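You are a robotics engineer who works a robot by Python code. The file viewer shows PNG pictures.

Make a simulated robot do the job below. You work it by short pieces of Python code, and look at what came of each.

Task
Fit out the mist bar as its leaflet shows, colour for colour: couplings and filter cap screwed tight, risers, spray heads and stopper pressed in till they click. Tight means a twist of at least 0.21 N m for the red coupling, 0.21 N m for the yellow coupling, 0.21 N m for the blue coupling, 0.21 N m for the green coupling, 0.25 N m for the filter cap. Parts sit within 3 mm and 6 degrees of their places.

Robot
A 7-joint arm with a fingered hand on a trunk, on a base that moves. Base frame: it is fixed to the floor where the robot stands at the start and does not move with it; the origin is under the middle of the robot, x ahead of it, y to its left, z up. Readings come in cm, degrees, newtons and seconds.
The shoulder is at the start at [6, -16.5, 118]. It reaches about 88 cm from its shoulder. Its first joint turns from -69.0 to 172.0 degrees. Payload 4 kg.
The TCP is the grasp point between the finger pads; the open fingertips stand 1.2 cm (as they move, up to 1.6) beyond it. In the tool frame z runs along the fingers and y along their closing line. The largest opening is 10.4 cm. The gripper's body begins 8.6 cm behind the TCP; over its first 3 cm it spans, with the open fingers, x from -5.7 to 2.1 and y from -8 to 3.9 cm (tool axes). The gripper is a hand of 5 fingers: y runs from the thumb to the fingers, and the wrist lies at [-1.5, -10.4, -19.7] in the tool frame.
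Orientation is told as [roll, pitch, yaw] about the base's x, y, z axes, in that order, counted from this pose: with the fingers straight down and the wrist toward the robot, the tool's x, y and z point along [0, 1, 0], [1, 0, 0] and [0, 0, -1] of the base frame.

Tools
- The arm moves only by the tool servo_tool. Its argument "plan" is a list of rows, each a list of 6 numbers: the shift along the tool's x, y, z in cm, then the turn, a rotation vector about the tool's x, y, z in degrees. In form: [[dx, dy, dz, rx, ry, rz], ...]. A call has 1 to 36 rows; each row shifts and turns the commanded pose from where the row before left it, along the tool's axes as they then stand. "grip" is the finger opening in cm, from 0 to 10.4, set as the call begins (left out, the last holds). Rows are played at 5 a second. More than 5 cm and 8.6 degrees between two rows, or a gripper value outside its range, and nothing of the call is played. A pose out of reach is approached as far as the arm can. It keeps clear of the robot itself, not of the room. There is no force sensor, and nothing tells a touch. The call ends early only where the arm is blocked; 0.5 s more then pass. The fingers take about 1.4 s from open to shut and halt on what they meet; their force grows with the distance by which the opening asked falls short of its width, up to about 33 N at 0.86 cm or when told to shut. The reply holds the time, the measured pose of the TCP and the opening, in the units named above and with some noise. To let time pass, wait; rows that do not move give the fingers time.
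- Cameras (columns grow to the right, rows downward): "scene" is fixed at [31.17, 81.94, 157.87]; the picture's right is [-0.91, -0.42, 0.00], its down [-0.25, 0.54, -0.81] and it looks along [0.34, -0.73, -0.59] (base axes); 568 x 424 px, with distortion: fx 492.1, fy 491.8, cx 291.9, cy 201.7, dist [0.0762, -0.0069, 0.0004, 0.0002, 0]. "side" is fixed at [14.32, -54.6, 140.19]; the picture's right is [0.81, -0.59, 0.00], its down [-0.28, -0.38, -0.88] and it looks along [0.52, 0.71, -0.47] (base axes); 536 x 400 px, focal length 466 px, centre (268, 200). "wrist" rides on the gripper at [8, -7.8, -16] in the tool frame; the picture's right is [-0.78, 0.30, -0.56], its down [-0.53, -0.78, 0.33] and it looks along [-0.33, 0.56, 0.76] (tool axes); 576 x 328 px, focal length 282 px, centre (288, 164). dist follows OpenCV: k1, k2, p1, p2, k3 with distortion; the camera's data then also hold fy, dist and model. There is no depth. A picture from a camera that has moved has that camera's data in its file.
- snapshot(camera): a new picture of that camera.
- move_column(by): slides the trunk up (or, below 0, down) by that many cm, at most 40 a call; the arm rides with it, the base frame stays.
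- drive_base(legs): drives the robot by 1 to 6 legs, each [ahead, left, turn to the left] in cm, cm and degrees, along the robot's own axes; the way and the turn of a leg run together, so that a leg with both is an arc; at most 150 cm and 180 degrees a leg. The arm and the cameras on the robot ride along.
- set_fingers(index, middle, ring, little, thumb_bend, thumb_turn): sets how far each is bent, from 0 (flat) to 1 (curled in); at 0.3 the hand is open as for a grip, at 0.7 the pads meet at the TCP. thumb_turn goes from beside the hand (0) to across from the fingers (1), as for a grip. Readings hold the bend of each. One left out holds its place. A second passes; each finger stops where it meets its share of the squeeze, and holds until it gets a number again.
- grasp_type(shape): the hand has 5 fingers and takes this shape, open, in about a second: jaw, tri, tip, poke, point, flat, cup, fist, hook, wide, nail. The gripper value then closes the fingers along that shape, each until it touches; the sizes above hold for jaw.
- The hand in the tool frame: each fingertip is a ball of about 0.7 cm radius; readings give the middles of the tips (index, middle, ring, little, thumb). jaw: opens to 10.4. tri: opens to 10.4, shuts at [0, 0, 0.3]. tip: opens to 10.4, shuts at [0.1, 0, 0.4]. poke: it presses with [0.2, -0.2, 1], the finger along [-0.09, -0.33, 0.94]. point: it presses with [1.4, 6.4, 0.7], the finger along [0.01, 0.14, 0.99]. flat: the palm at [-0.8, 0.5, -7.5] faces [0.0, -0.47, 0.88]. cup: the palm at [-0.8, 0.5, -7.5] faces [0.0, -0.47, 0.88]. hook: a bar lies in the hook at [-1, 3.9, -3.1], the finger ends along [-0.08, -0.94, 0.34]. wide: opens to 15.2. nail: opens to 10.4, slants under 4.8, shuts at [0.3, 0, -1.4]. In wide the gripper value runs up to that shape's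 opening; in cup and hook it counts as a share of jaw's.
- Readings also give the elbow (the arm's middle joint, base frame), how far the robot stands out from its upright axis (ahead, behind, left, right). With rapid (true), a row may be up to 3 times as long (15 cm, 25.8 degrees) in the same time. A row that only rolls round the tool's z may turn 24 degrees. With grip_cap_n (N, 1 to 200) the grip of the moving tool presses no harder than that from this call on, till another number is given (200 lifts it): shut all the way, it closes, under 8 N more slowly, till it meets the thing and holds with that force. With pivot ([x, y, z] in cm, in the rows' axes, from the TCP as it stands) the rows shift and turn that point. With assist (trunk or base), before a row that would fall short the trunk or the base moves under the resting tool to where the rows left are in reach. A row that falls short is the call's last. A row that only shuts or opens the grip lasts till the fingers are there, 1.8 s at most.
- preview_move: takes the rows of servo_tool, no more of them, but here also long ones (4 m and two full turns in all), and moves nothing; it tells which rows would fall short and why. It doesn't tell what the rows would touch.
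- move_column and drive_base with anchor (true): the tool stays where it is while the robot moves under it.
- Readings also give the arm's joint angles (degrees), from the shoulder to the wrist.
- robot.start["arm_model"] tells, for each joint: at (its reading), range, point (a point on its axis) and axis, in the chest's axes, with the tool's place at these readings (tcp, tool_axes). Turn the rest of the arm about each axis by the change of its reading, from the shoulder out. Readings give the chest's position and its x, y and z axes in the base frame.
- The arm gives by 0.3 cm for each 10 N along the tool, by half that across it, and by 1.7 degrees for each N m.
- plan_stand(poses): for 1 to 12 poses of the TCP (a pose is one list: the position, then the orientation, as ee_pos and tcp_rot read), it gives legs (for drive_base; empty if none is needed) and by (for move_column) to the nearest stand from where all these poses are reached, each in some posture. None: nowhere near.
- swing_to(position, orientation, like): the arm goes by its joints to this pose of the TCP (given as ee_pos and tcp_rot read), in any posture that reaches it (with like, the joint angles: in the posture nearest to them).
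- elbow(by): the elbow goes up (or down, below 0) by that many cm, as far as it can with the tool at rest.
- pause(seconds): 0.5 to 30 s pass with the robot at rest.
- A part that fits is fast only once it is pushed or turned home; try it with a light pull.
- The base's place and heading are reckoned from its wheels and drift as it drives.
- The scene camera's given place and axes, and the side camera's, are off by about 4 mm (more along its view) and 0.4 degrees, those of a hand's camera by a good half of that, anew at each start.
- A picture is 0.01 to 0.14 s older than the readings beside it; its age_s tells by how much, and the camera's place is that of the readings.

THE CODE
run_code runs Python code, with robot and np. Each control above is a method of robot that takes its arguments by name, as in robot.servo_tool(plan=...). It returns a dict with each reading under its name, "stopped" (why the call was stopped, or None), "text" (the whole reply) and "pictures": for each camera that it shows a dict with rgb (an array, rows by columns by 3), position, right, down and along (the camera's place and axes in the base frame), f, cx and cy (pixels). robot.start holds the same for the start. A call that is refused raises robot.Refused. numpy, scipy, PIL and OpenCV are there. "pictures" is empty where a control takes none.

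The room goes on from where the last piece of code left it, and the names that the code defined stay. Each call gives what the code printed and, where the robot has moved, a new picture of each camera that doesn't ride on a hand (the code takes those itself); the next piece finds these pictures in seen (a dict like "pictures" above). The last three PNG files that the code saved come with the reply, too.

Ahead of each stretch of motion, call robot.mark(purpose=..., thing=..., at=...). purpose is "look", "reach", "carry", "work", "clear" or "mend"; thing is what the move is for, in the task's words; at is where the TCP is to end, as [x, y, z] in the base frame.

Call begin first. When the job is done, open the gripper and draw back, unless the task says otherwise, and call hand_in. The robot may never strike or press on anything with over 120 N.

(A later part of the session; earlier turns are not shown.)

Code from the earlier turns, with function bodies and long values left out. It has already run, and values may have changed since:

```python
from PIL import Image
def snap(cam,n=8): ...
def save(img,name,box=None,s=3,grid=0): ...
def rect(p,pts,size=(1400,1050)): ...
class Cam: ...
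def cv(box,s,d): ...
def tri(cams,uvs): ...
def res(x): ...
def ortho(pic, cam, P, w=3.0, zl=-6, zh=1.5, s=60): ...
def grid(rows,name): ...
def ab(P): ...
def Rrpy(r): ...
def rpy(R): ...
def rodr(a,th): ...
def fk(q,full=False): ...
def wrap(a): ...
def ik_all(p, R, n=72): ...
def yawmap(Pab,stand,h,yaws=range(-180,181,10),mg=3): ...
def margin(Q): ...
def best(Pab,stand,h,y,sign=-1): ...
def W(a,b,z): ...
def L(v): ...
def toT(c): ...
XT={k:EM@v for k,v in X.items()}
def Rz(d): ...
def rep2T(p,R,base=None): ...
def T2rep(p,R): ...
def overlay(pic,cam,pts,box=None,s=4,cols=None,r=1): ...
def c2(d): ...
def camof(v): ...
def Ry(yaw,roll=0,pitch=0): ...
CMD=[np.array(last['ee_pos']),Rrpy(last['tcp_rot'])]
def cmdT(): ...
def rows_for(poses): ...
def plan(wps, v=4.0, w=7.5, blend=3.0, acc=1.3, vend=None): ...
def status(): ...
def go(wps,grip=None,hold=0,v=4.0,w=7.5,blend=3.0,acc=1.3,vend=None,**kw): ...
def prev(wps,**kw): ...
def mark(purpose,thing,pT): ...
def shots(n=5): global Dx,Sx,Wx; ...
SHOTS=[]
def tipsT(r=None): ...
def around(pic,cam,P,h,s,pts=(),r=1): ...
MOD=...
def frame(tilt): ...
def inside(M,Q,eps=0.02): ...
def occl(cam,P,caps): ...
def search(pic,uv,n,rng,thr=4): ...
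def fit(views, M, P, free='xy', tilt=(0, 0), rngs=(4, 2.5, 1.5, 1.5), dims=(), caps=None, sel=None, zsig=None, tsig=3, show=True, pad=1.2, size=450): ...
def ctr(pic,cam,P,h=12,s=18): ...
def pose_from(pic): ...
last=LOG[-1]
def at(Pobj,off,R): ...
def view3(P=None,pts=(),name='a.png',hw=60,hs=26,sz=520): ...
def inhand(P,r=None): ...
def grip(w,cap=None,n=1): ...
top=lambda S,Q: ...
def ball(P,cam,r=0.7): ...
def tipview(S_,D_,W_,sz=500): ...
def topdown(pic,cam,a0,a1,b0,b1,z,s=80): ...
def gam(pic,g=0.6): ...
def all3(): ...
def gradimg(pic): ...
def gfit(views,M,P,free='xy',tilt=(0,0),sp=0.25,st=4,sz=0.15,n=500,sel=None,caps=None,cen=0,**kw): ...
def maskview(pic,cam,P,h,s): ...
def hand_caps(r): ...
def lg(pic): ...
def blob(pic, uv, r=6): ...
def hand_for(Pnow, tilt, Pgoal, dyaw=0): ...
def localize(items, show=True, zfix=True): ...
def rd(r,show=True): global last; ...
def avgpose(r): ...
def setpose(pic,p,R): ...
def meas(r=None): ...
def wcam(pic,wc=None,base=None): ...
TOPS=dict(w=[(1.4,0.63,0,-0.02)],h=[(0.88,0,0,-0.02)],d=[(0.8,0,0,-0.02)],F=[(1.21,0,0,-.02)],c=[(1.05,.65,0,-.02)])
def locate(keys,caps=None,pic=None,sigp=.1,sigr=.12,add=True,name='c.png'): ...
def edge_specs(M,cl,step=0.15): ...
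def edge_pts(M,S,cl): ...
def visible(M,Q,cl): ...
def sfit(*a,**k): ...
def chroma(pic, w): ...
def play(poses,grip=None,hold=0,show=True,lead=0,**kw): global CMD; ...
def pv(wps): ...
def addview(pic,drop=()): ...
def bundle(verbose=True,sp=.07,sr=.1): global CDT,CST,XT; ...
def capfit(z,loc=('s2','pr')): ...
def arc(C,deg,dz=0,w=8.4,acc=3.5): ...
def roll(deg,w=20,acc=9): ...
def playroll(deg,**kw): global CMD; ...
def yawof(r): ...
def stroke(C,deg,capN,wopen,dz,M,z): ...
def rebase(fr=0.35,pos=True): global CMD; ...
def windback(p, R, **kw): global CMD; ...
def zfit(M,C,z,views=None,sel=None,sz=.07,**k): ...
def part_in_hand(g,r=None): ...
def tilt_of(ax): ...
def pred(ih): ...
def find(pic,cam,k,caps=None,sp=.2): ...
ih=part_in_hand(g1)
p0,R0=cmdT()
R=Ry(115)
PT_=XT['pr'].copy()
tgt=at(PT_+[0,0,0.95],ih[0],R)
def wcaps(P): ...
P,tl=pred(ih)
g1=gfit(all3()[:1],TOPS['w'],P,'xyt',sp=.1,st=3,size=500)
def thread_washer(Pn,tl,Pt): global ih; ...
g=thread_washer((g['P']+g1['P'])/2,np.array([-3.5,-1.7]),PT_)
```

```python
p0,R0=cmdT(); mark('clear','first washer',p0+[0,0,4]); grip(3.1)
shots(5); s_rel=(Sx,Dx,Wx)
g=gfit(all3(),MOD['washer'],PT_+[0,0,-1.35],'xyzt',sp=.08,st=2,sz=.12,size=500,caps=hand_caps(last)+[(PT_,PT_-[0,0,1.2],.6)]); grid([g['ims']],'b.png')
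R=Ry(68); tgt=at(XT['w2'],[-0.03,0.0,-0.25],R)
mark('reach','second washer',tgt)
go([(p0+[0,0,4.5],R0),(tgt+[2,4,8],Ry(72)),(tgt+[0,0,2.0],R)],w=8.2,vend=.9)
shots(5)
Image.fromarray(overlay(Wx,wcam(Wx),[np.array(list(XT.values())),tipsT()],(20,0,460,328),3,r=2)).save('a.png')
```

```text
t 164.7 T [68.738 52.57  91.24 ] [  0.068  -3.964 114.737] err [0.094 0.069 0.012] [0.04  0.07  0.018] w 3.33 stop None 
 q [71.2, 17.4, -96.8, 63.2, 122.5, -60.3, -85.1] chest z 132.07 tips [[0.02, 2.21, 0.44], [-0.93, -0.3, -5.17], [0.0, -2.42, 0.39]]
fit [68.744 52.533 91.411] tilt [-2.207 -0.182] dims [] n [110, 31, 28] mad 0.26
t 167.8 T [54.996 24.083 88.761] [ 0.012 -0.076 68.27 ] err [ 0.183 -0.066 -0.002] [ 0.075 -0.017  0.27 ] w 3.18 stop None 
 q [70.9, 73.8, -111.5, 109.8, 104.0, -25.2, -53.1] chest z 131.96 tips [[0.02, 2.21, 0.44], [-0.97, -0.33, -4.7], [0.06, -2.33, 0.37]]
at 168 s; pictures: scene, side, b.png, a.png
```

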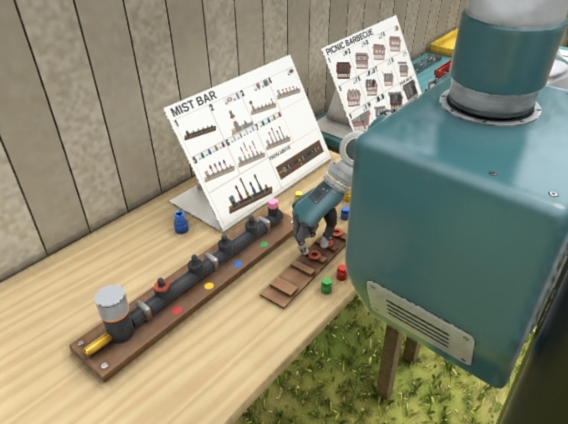

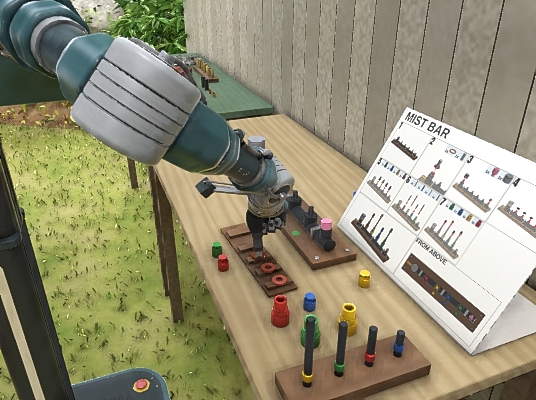

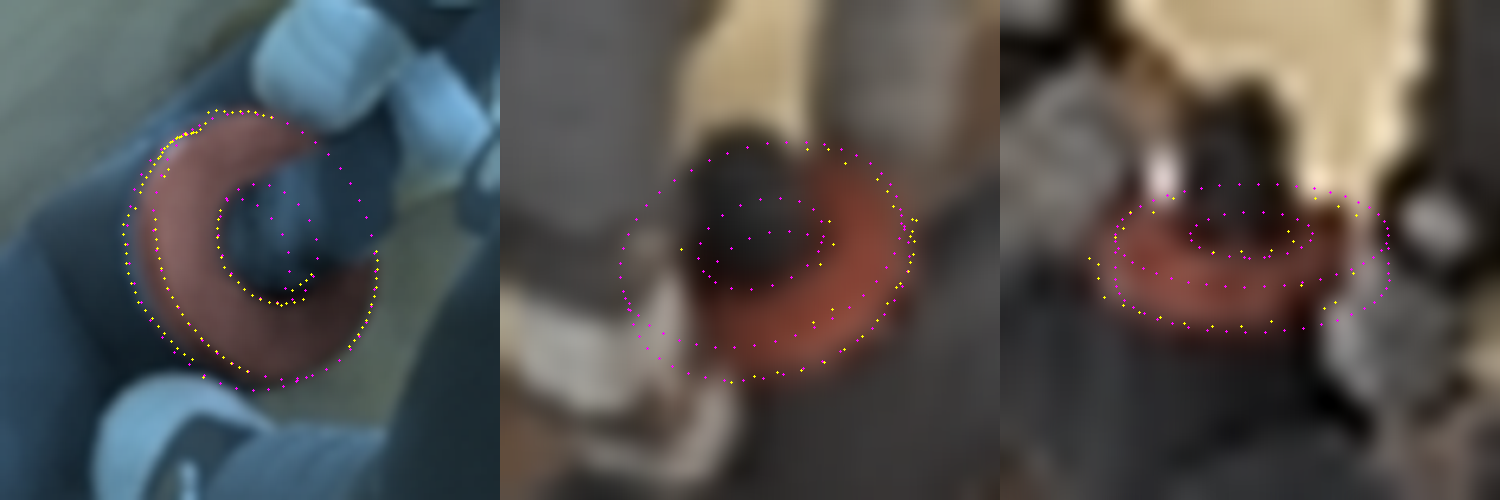

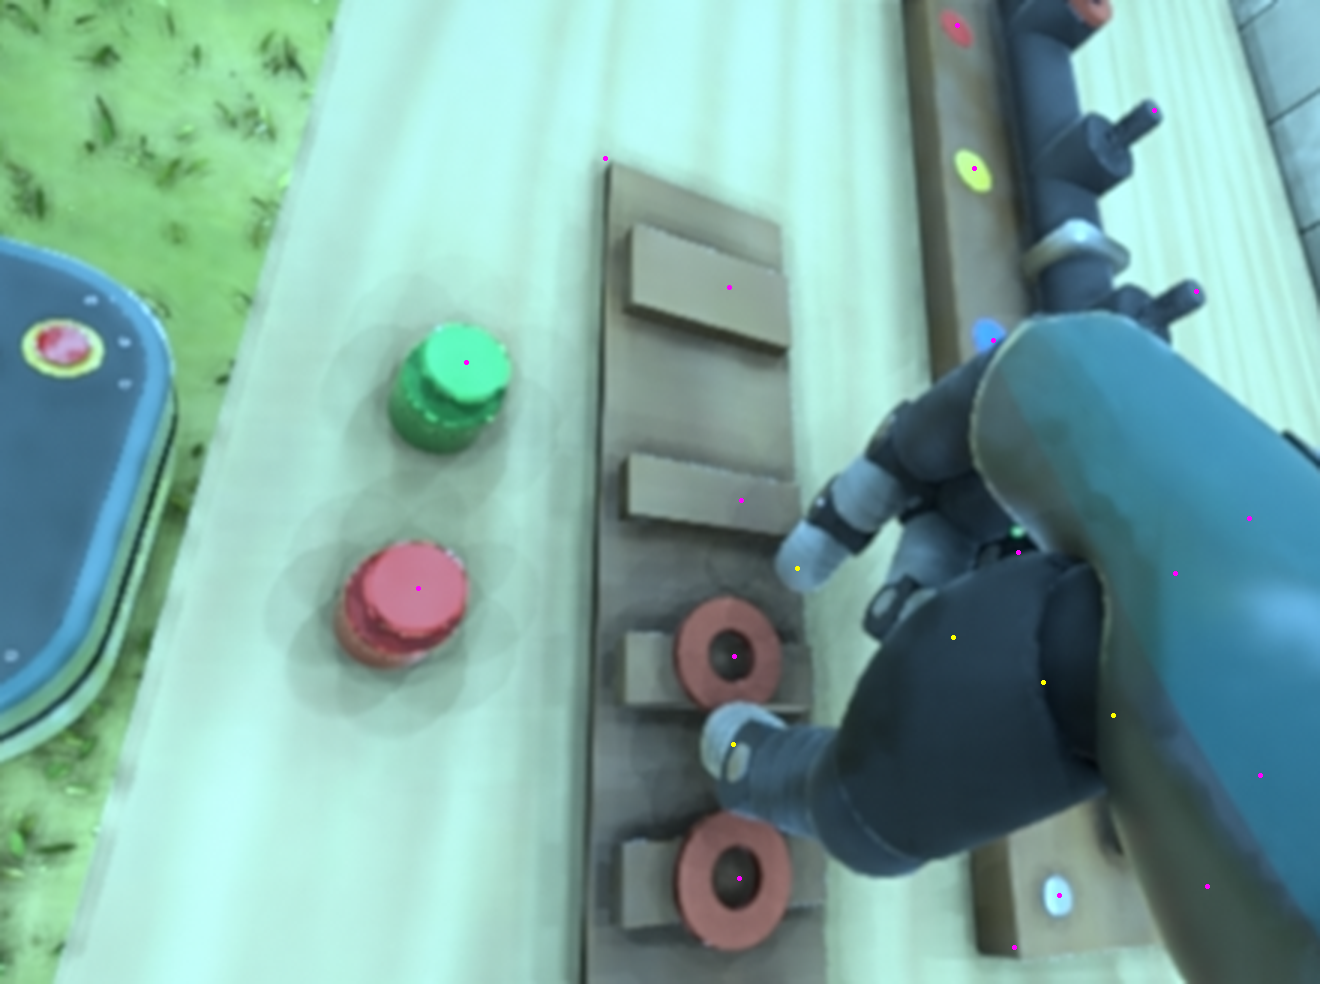

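```python
def pinch_washer(k,yaw,marks):
    locate(marks); rebase(); R=Ry(yaw)
    g=gfit([(Wx,wcam(Wx))],TOPS['w'],XT[k],'xy',sp=.1,size=400); tgt=at(g['P'],[-0.03,0.05,-0.27],R)
    play([(tgt+[0,0,z],R) for z in (1.6,1.0,.45,.1,0)])
    shots(4); g=gfit([(Wx,wcam(Wx))],TOPS['w'],XT[k],'xy',sp=.1,size=400,show=False); h=inhand(g['P']); print('before closing',h)
    if abs(h[0]+.03)>0.17 or abs(h[1])>0.3: view3(); return None
    grip(1.5,6); shots(5)
    g1=gfit(all3()[:1],TOPS['w'],XT[k],'xyt',sp=.1,st=2,size=500); print(inhand(g1['P'])); view3(hw=45,hs=18); return g1
g1=pinch_washer('w2',68,['w2','w3','hg','hr','dy','s3','py'])
```

```text
located [54.999 24.051 88.819] [ 0.042 -0.139 68.444] shift [ 0.003 -0.032  0.058  0.07   0.005  0.174] res {'w2': 0.41, 'w3': 0.29, 'hg': 0.25, 'hr': 0.95, 'dy': 1.24, 's3': 0.36, 'py': 0.45}
  minus cmd [ 0.186 -0.097  0.056] [ 0.145 -0.013  0.445]
fit [54.805 24.134 87.012] tilt [0. 0.] dims [] n [111] mad 0.09
t 169.1 T [54.696 24.132 86.789] [-0.169  0.118 67.875] err [-0.062  0.033  0.047] [-0.173 -0.112 -0.124] w 3.18 stop None 
 q [68.9, 71.7, -113.2, 107.6, 104.3, -21.5, -54.4] chest z 132.29 tips [[0.02, 2.21, 0.44], [-0.97, -0.33, -4.7], [0.06, -2.33, 0.37]]
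before closing [-0.104  0.053 -0.223]
t 170.0 T [54.694 24.109 86.788] [-0.159  0.121 67.864] err [-0.064  0.01   0.045] [-0.171 -0.102 -0.136] w 2.48 stop None 
 q [68.9, 71.7, -113.2, 107.6, 104.3, -21.5, -54.4] chest z 132.29 tips [[0.13, 1.92, 0.3], [-0.77, -0.43, -4.91], [-0.12, -1.85, 0.29]]
fit [54.828 24.074 87.012] tilt [-0.111 -0.278] dims [] n [95] mad 0.08
[-0.138  0.017 -0.224]
at 170 s; pictures: scene, side, c.png, a.png
```

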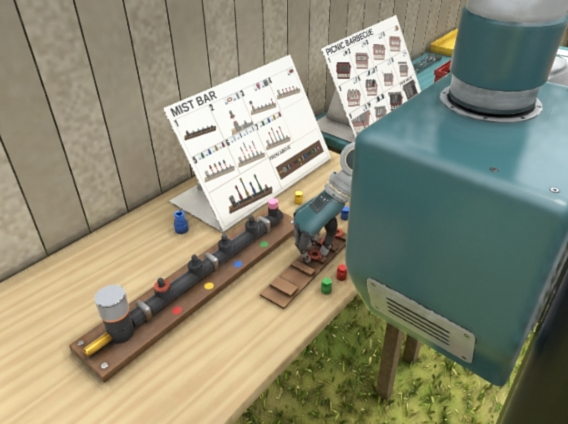

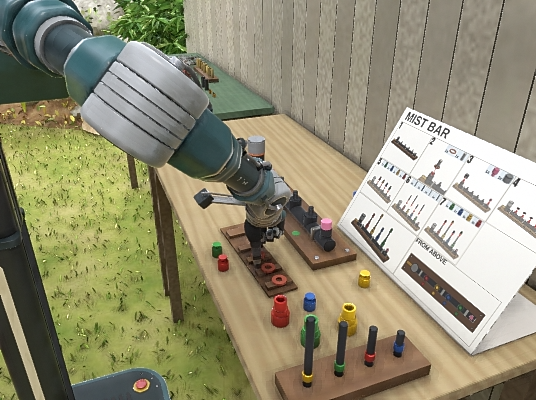

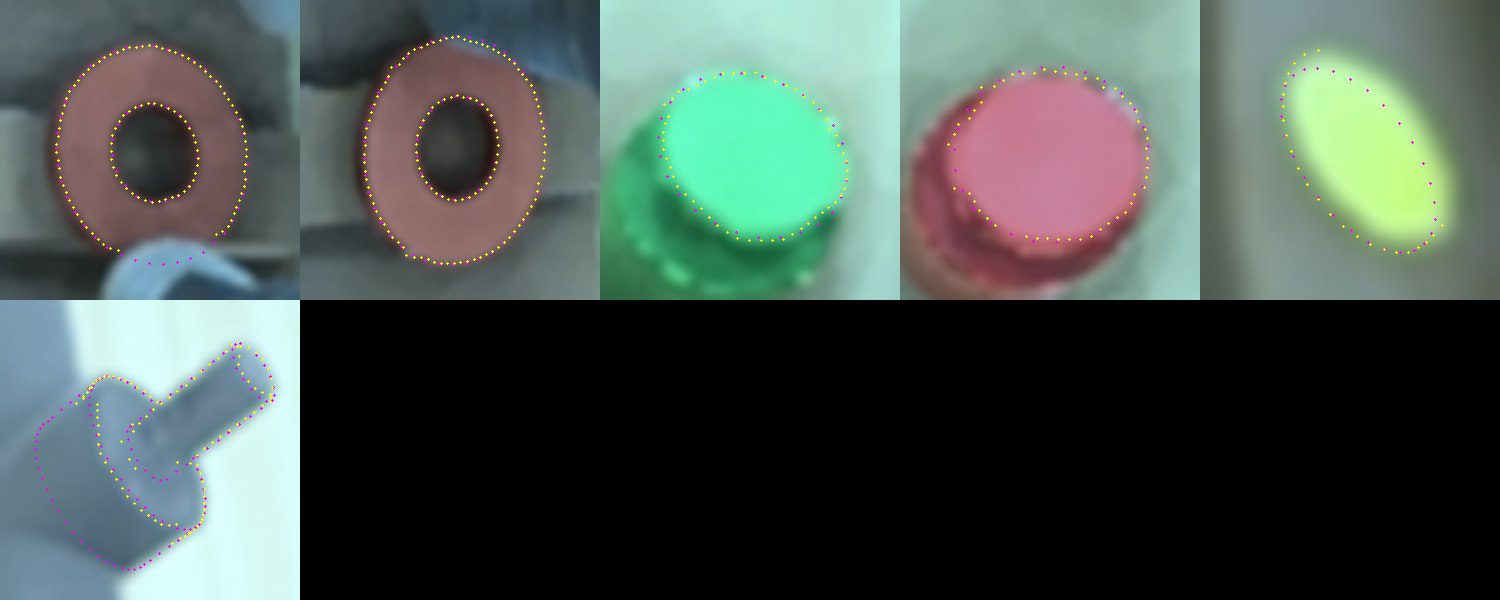

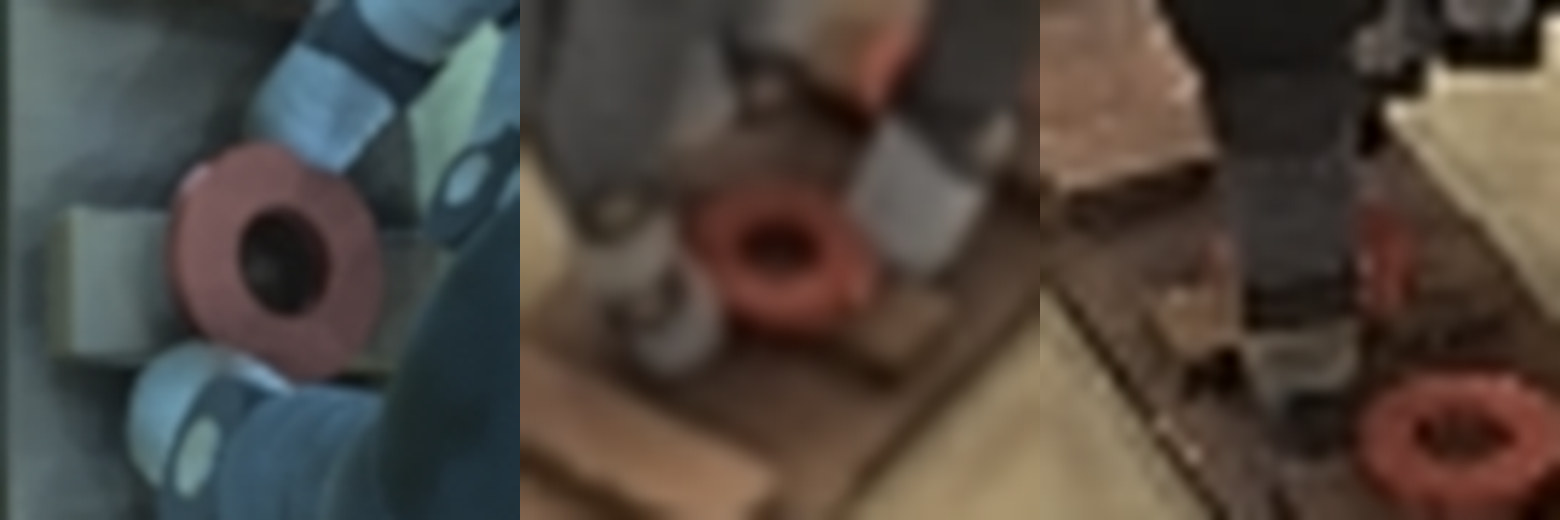

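```python
def carry_washer(g1,port,yaw,name,marks):
    global ih
    ih=part_in_hand(g1); p0,R0=cmdT(); R=Ry(yaw); Pt=XT[port].copy(); tgt=at(Pt+[0,0,1.0],ih[0],R)
    mark('carry',name,tgt-[0,0,2.2])
    first=[(p0+[0,0,z],R0) for z in (.25,.8)]
    global CMD
    c0=CMD; CMD=list(T2rep(*first[-1])); ps=plan([(p0+[0,0,8.5],R0),(tgt+[-1,-1,2.8],R),(tgt,R)],v=3.2,acc=1.1,vend=.6,blend=2.5); CMD=c0
    play(first+ps); shots(6)
    assert last['width']>1.9
    locate(marks,caps=wcaps(pred(ih)[0])); P,tl=pred(ih)
    ga=gfit(all3()[:1],TOPS['w'],P,'xyt',sp=.1,st=3,size=500); print(inhand(ga['P']),'was',ih[0])
    gb=gfit(all3(),MOD['washer'],P,'xyzt',sp=.1,st=3,sz=.1,size=500); print(inhand(gb['P']),'port',Pt); grid([gb['ims'],ga['ims']],'b.png')
    Image.fromarray(overlay(Wx,wcam(Wx),[np.array(list(XT.values()))],(40,0,420,328),2.5,r=2)).save('a.png')
    return ga,gb,Pt
ga,gb,PT_=carry_washer(g1,'py',60,'second washer',['dy','dr','py'])
```

```text
t 173.9 T [68.549 44.771 93.65 ] [ 0.037 -0.093 60.061] err [0.042 0.088 0.074] [ 0.099 -0.014  0.061] w 2.37 stop None 
 q [78.7, 38.6, -107.3, 97.5, 73.8, -30.4, 4.9] chest z 132.19 tips [[0.0, 1.86, 0.35], [-0.74, -0.32, -5.77], [0.06, -1.81, 0.31]]
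located [68.535 44.757 93.687] [ 0.04  -0.045 60.118] shift [-0.014 -0.014  0.037 -0.04   0.027  0.057] res {'dy': 0.06, 'dr': 0.45, 'py': 0.75}
  minus cmd [0.028 0.074 0.111] [0.059 0.012 0.118]
fit [68.535 44.719 93.911] tilt [-0.455 -6.441] dims [] n [84] mad 0.25
[-0.019 -0.032 -0.224] was [-0.138  0.017 -0.224]
fit [68.758 44.756 93.829] tilt [0.46  2.837] dims [] n [126, 57, 22] mad 0.25
[-0.194  0.111 -0.142] port [68.634 44.629 92.8  ]
at 174 s; pictures: scene, side, c.png, b.png, a.png
```

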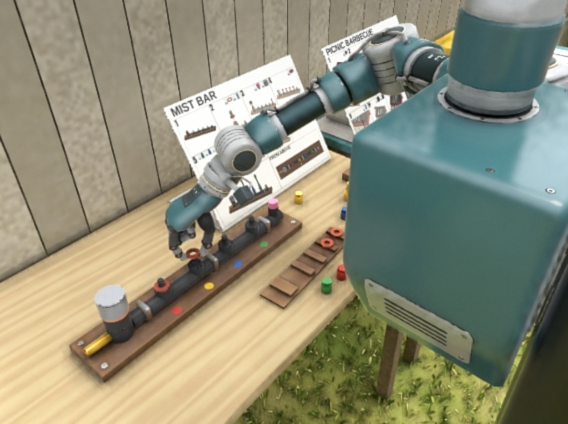

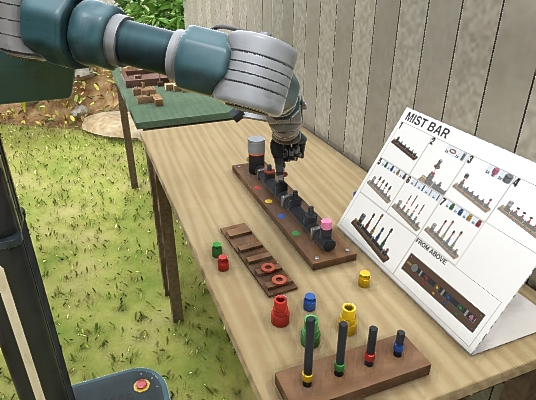

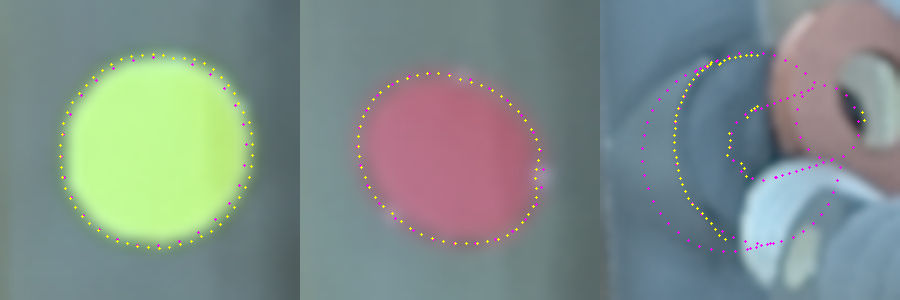

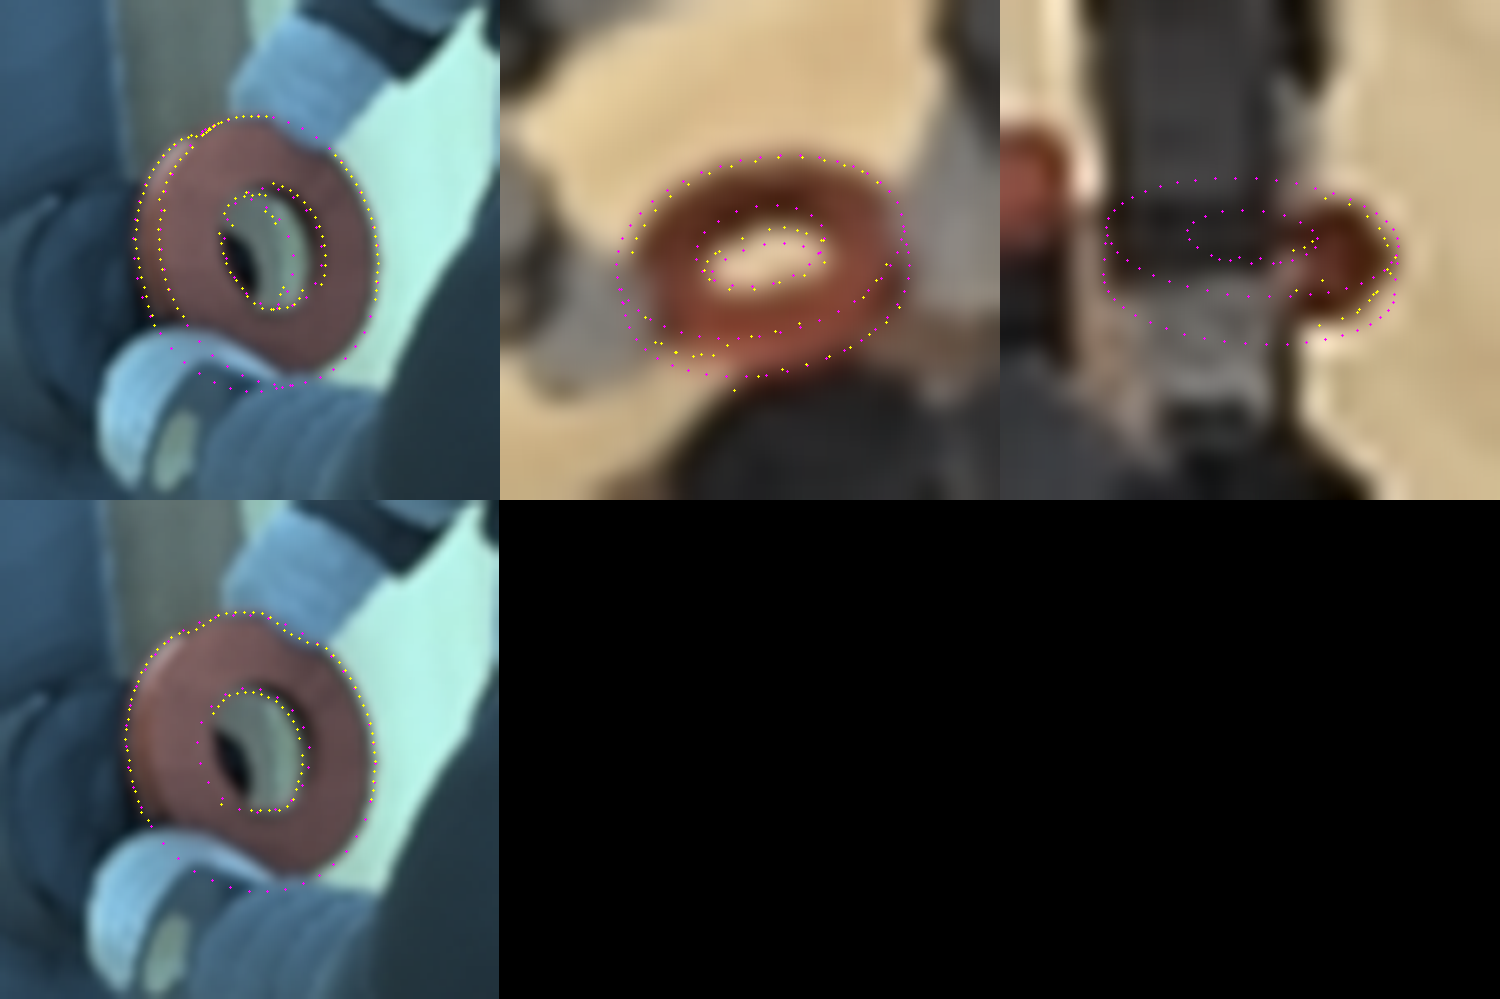

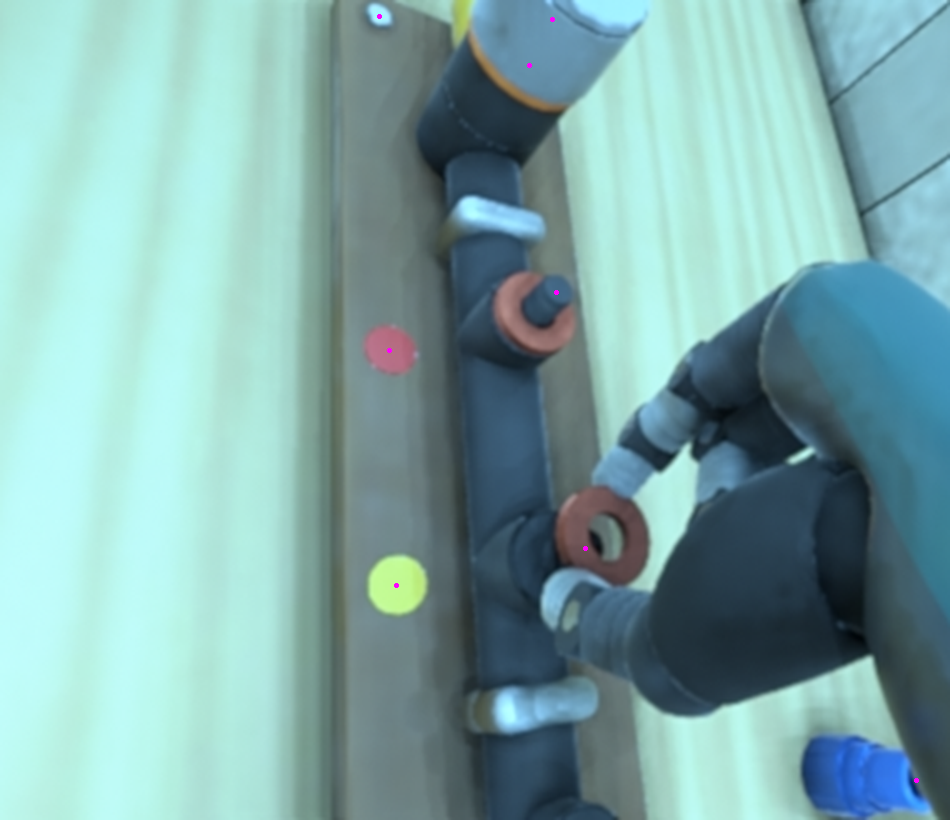

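```python
def thread_washer(Pn,tl,Pt):
    global ih
    rebase(); ih=part_in_hand(dict(P=Pn,tilt=tl))
    a=hand_for(Pn,tl,Pt+[0,0,0.68]); b=hand_for(Pn,tl,Pt+[0,0,-1.17])
    ps=[a]+[(a[0]+(b[0]-a[0])*f,a[1]) for f in (.1,.22,.38,.58,.78,.93,1)]
    play(ps); shots(5); P,tl=pred(ih)
    g=gfit(all3()[:2],MOD['washer'],P,'xyzt',sp=.08,st=2,sz=.1,zsig=.1,size=500,caps=hand_caps(last)+[(Pt,Pt-[0,0,1.0],.6)]); print('in hand',inhand(g['P']),'was',ih[0]); view3(hw=45,hs=18); return g
g=thread_washer(np.array([68.73,44.75,93.87]),np.array([0.3,1.5]),PT_)
```

```text
t 176.2 T [68.429 44.648 91.389] [-1.525 -0.464 60.042] err [-0.015  0.014 -0.052] [-0.116 -0.066 -0.085] w 2.37 stop None 
 q [75.8, 38.1, -107.5, 96.5, 67.8, -28.6, 7.6] chest z 132.19 tips [[0.0, 1.86, 0.35], [-0.74, -0.32, -5.77], [0.06, -1.81, 0.31]]
fit [68.53  44.649 91.538] tilt [-2.141 -9.595] dims [] n [82, 45] mad 0.28
in hand [-0.091  0.053 -0.146] was [-0.172  0.092 -0.183]
at 176 s; pictures: scene, side, a.png
```

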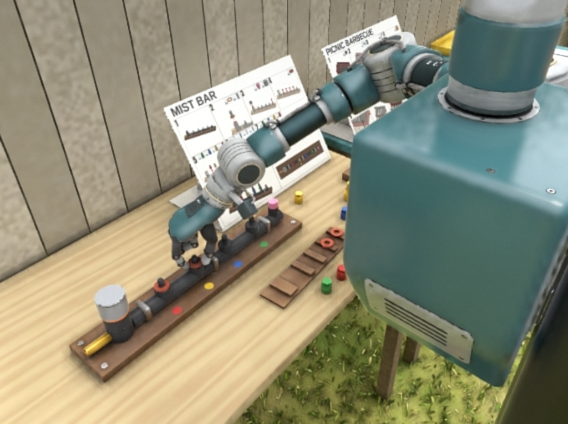

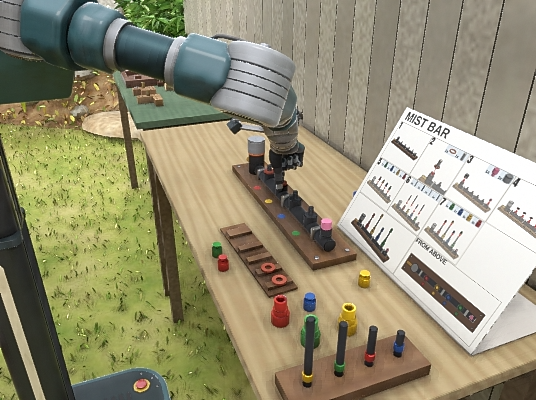

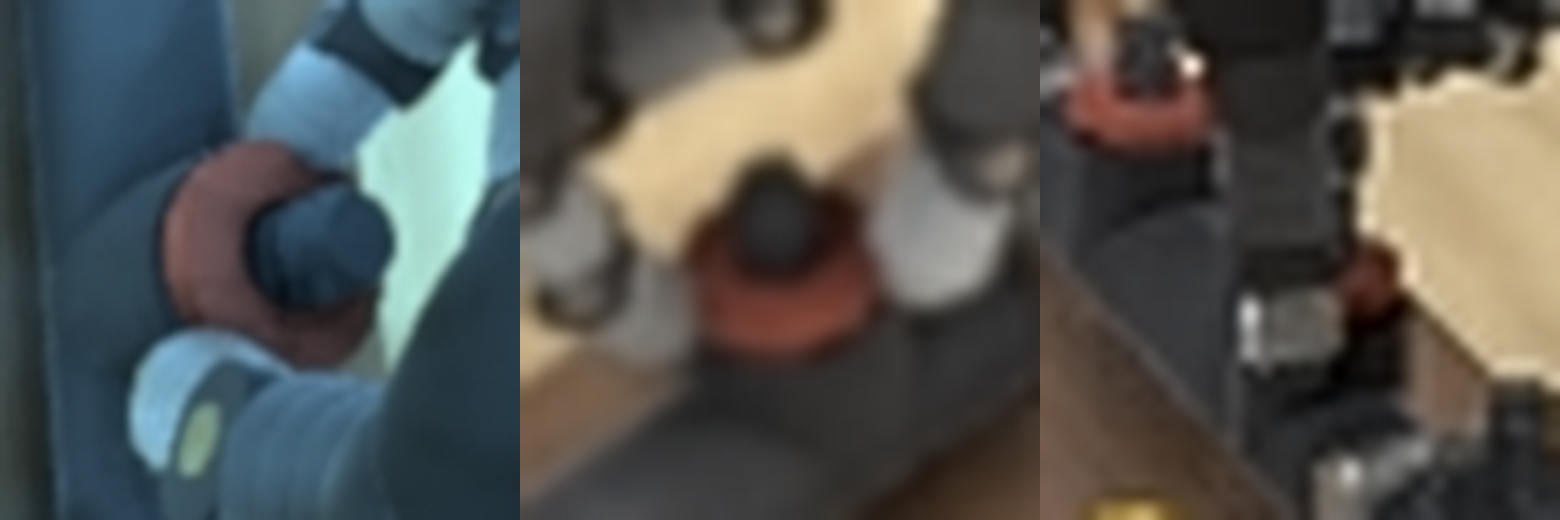

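```python
def leave_to_washer(name_old,k,yaw,name):
    p0,R0=cmdT(); mark('clear',name_old,p0+[0,0,4]); grip(3.1)
    R=Ry(yaw); tgt=at(XT[k],[-0.03,0.0,-0.25],R); mark('reach',name,tgt)
    go([(p0+[0,0,4.5],R0),(tgt+[1.5,2,8.5],R),(tgt+[0,0,2.0],R)],w=8.2,vend=.9); shots(5)
leave_to_washer('second washer','w3',60,'third washer')
Image.fromarray(overlay(Wx,wcam(Wx),[np.array(list(XT.values())),tipsT()],(20,0,460,328),2.5,r=2)).save('b.png')
g1=pinch_washer('w3',60,['w3','w4','hg','hr','s3'])
```

```text
t 177.7 T [68.267 44.606 91.283] [-1.463 -0.362 59.985] err [-0.177 -0.028 -0.158] [-0.173  0.039 -0.141] w 2.97 stop None 
 q [75.8, 38.1, -107.5, 96.5, 67.7, -28.6, 7.6] chest z 132.18 tips [[-0.01, 2.28, 0.43], [-0.74, -0.32, -5.77], [-0.01, -2.07, 0.34]]
t 180.8 T [54.96  19.354 88.777] [-0.261  0.074 59.868] err [-0.107  0.037  0.014] [-0.194 -0.189 -0.132] w 3.27 stop None 
 q [71.1, 79.1, -112.7, 108.3, 108.2, -22.6, -54.9] chest z 132.08 tips [[-0.01, 2.28, 0.43], [-0.91, -0.45, -4.82], [-0.01, -2.29, 0.23]]
located [54.87  19.261 88.787] [-0.375  0.061 59.818] shift [-0.09  -0.093  0.01  -0.047 -0.105 -0.05 ] res {'w3': 0.09, 'w4': 0.64, 'hg': 0.51, 'hr': 0.91, 's3': 5.88}
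  minus cmd [-0.197 -0.056  0.025] [-0.241 -0.294 -0.182]
fit [55.094 19.296 87.013] tilt [0. 0.] dims [] n [105] mad 0.12
t 182.2 T [55.175 19.404 86.743] [-0.024 -0.068 59.915] err [0.133 0.136 0.   ] [ 0.047 -0.055 -0.085] w 3.28 stop None 
 q [67.9, 76.7, -112.1, 105.2, 111.9, -20.5, -59.2] chest z 132.09 tips [[-0.01, 2.28, 0.43], [-0.86, -0.35, -4.69], [-0.01, -2.48, 0.31]]
before closing [ 0.025 -0.048 -0.27 ]
t 182.9 T [55.227 19.472 86.878] [-0.021 -0.107 59.935] err [0.184 0.204 0.135] [ 0.082 -0.072 -0.065] w 2.14 stop None 
 q [67.9, 76.7, -112.0, 105.2, 112.0, -20.6, -59.3] chest z 132.1 tips [[-0.05, 2.15, 0.5], [-0.86, -0.35, -4.69], [-0.03, -1.97, 0.38]]
fit [55.319 19.558 87.013] tilt [ 0.757 -1.029] dims [] n [103] mad 0.10
[-0.036  0.121 -0.135]
at 183 s; pictures: scene, side, b.png, c.png, a.png
```

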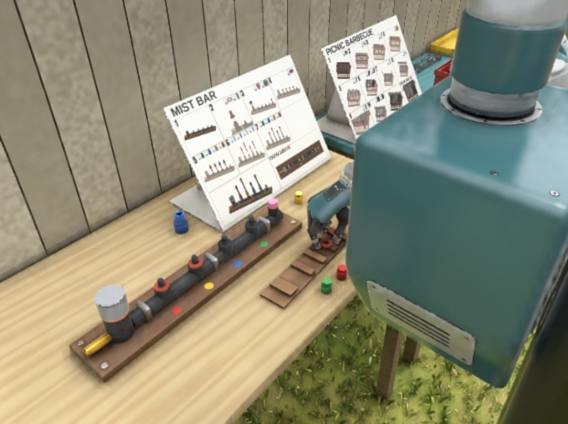

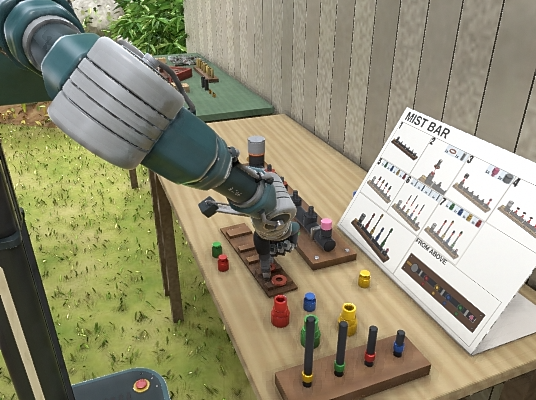

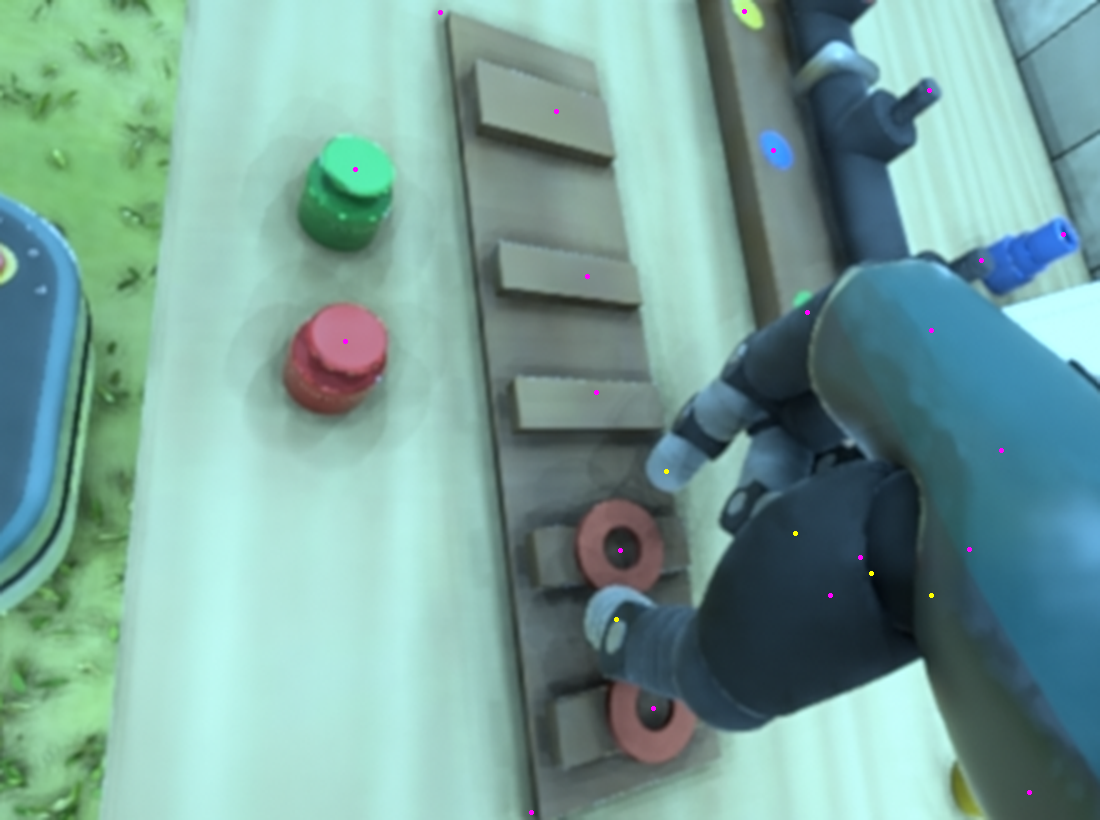

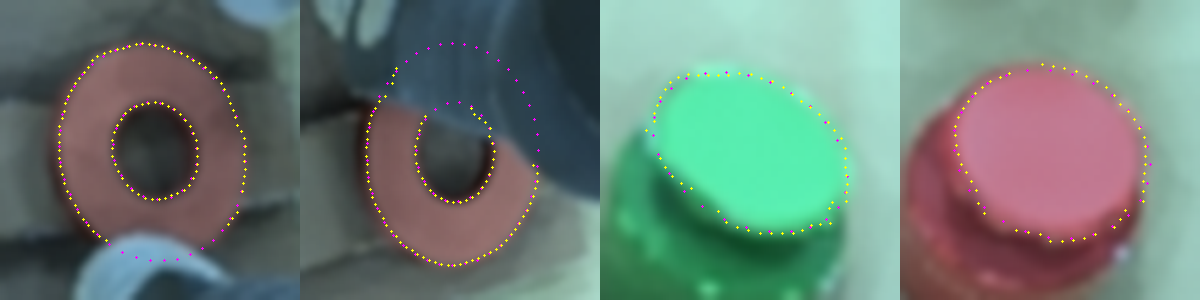

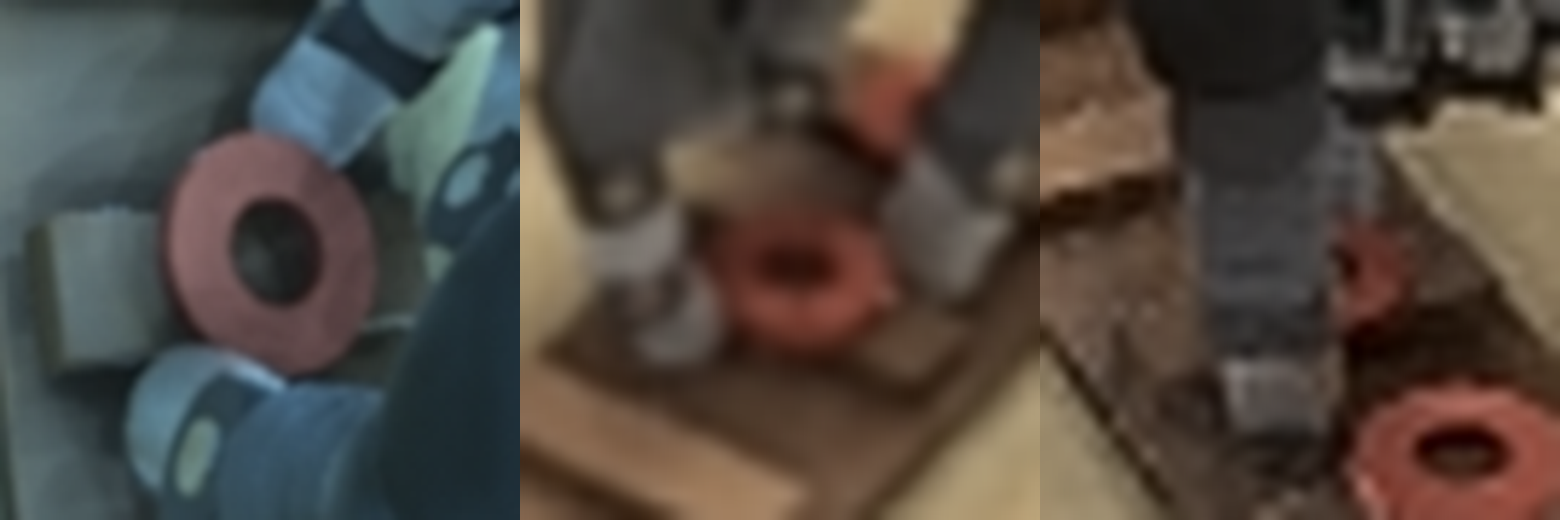

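```python
prevgrip=[s for s in SHOTS if abs(s[2]['rd']['t']-170.0)<.05][-1]
shots(6)
grid([[overlay(gam(s[2]),None,[],(240,165,330,265),7) for s in (prevgrip,SHOTS[-2],SHOTS[-1])]],'a.png')
print(last['bend'],prevgrip[2]['rd']['bend'])
```

```text
[0.59, 0.93, 0.95, 0.96, 0.62, 1.0] [0.61, 0.94, 0.96, 0.97, 0.61, 1.0]
at 183 s; pictures: a.png
```

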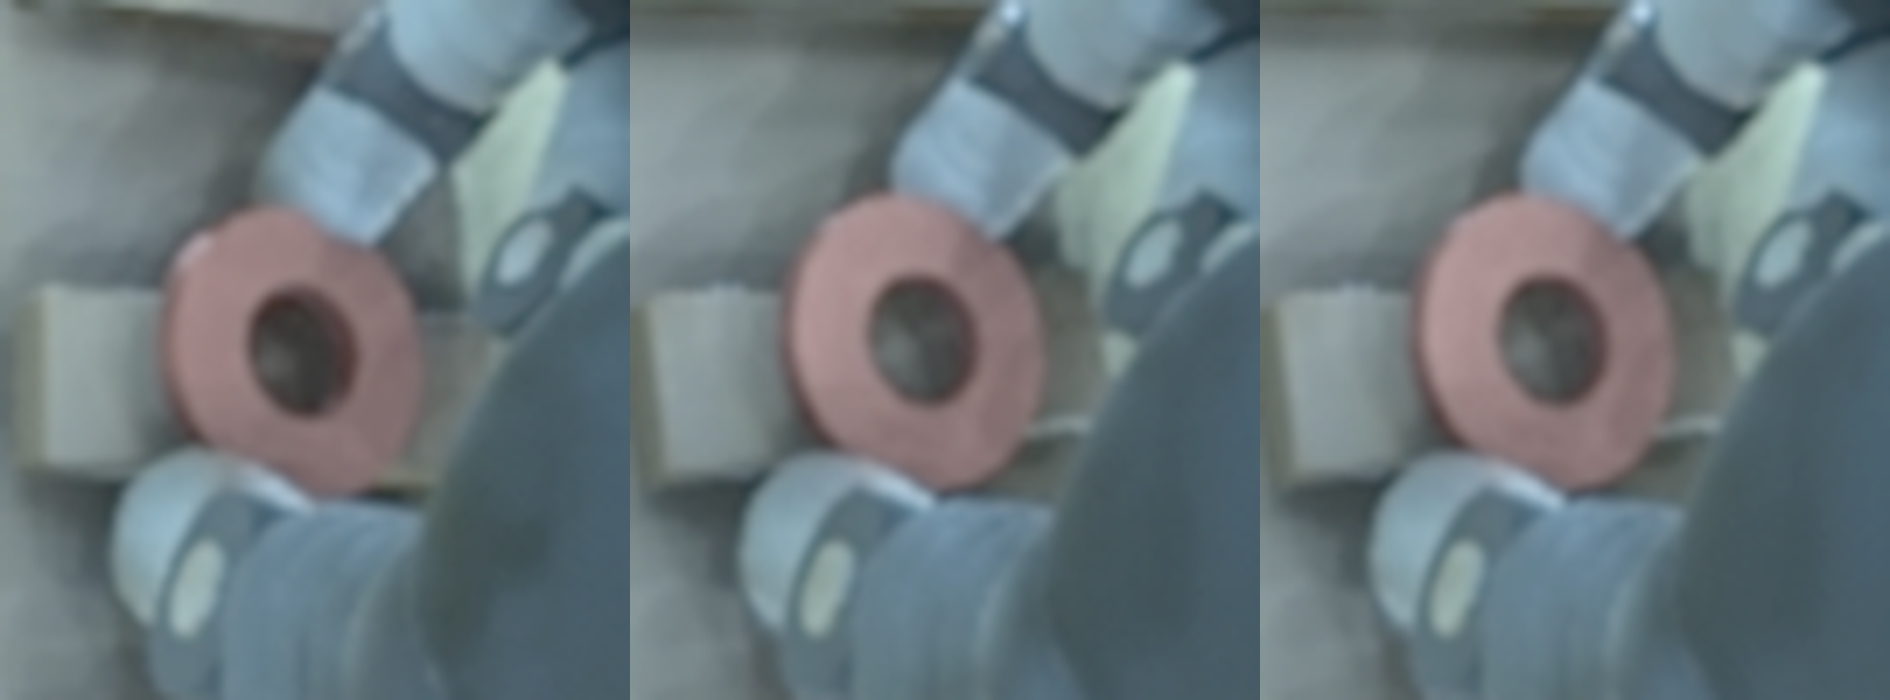

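```python
p0,R0=cmdT(); R=Rz(12)@R0
mark('carry','third washer',XT['pb']+[0,0,-1.4])
play([(p0,Rz(6)@R0),(p0,R),(p0,R)]+[(p0+[0,0,z],R) for z in (.25,.8,1.7,2.9,4)])
shots(5); p,R=meas()
g1=gfit(all3()[:2],MOD['washer'],p+R@[-.05,.05,-.25],'xyzt',sp=.1,st=3,sz=.1,zsig=.1,size=500); print(inhand(g1['P'])); grid([g1['ims']],'b.png')
```

```text
t 185.0 T [54.997 19.338 90.631] [-0.021 -0.234 71.754] err [-0.045  0.07  -0.111] [ 0.216 -0.092 -0.246] w 2.49 stop None 
 q [70.7, 78.6, -107.9, 105.8, 117.7, -33.6, -71.5] chest z 132.18 tips [[0.11, 1.86, 0.38], [-0.86, -0.23, -5.88], [0.07, -1.67, 0.23]]
fit [54.94  19.38  91.059] tilt [-0.562  5.238] dims [] n [120, 51] mad 0.35
[ 0.068  0.023 -0.428]
at 185 s; pictures: scene, side, b.png
```

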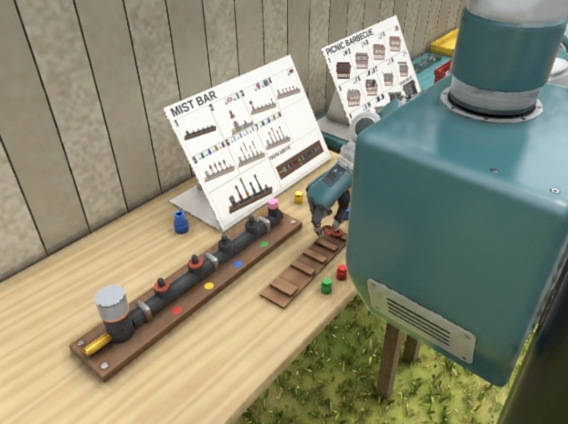

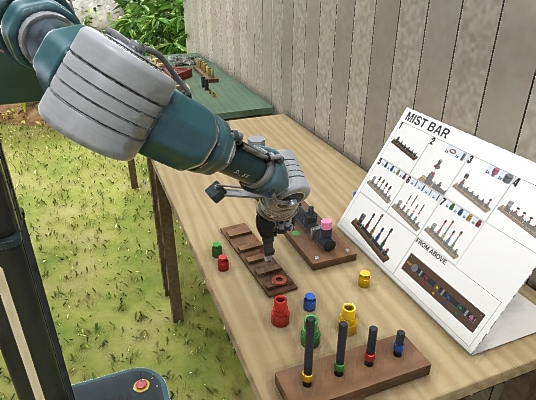

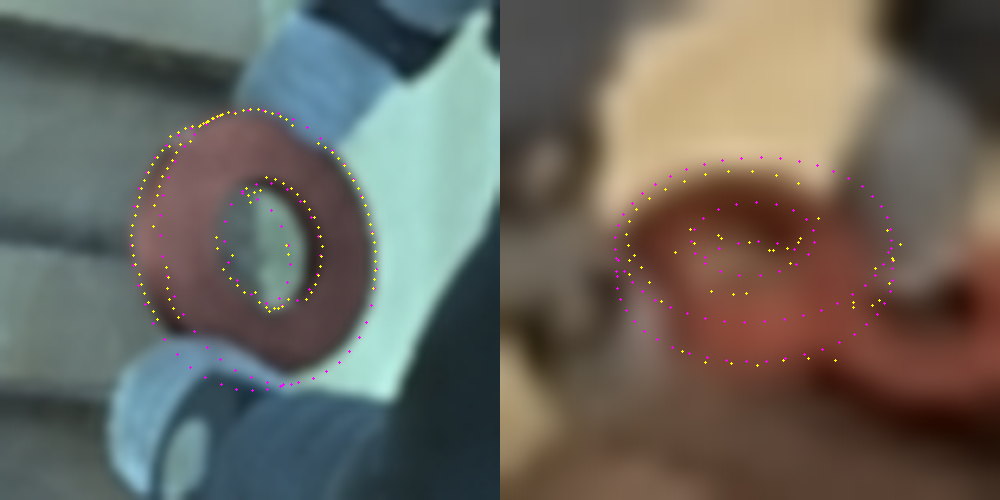

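```python
def over_port(port,yaw,marks,lift=True):
    global CMD
    p0,R0=cmdT(); R=Ry(yaw); Pt=XT[port].copy(); tgt=at(Pt+[0,0,1.0],ih[0],R)
    first=[(p0+[0,0,z],R0) for z in (.25,.8)] if lift else []
    c0=CMD
    if lift: CMD=list(T2rep(*first[-1]))
    ps=plan([(np.r_[p0[:2],95.3],R0),(tgt+[-1,-1,2.8],R),(tgt,R)],v=3.2,acc=1.1,vend=.6,blend=2.5); CMD=c0
    play(first+ps); shots(6)
    assert last['width']>1.9
    locate(marks,caps=wcaps(pred(ih)[0])); P,tl=pred(ih)
    ga=gfit(all3()[:1],MOD['washer'],P,'xyt',sp=.1,st=3,size=500); print(inhand(ga['P']),'was',ih[0])
    gb=gfit(all3(),MOD['washer'],P,'xyzt',sp=.1,st=3,sz=.06,zsig=.06,size=500); print(inhand(gb['P']),'port',Pt); grid([gb['ims'],ga['ims']],'b.png')
    Image.fromarray(overlay(Wx,wcam(Wx),[np.array(list(XT.values()))],(40,0,420,328),2.5,r=2)).save('a.png')
    return ga,gb,Pt
ih=(np.array([-0.06,0.1,-0.24]),np.array([0,0,-1.]))
ga,gb,PT_=over_port('pb',62,['db','dy','dr','pb'],lift=False)
```

```text
t 188.0 T [68.755 36.637 93.47 ] [-0.136 -0.059 61.73 ] err [ 0.208  0.069 -0.089] [-0.013 -0.148 -0.27 ] w 2.49 stop None 
 q [82.0, 48.1, -111.3, 97.3, 92.0, -27.7, -18.1] chest z 131.85 tips [[0.11, 1.86, 0.38], [-0.86, -0.23, -5.88], [0.14, -1.77, 0.33]]
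located [68.673 36.622 93.493] [-0.101 -0.052 61.771] shift [-0.082 -0.015  0.023  0.011  0.034  0.041] res {'db': 0.29, 'dy': 0.64, 'dr': 0.22, 'pb': 1.94}
  minus cmd [ 0.126  0.054 -0.066] [-0.001 -0.113 -0.229]
fit [68.695 36.775 93.733] tilt [-0.7    2.659] dims [] n [127] mad 0.28
[ 0.052  0.145 -0.24 ] was [-0.06  0.1  -0.24]
fit [68.705 36.75  93.728] tilt [1.091 3.091] dims [] n [129, 59, 27] mad 0.30
[ 0.032  0.128 -0.235] port [68.647 36.628 92.8  ]
at 188 s; pictures: scene, side, c.png, b.png, a.png
```

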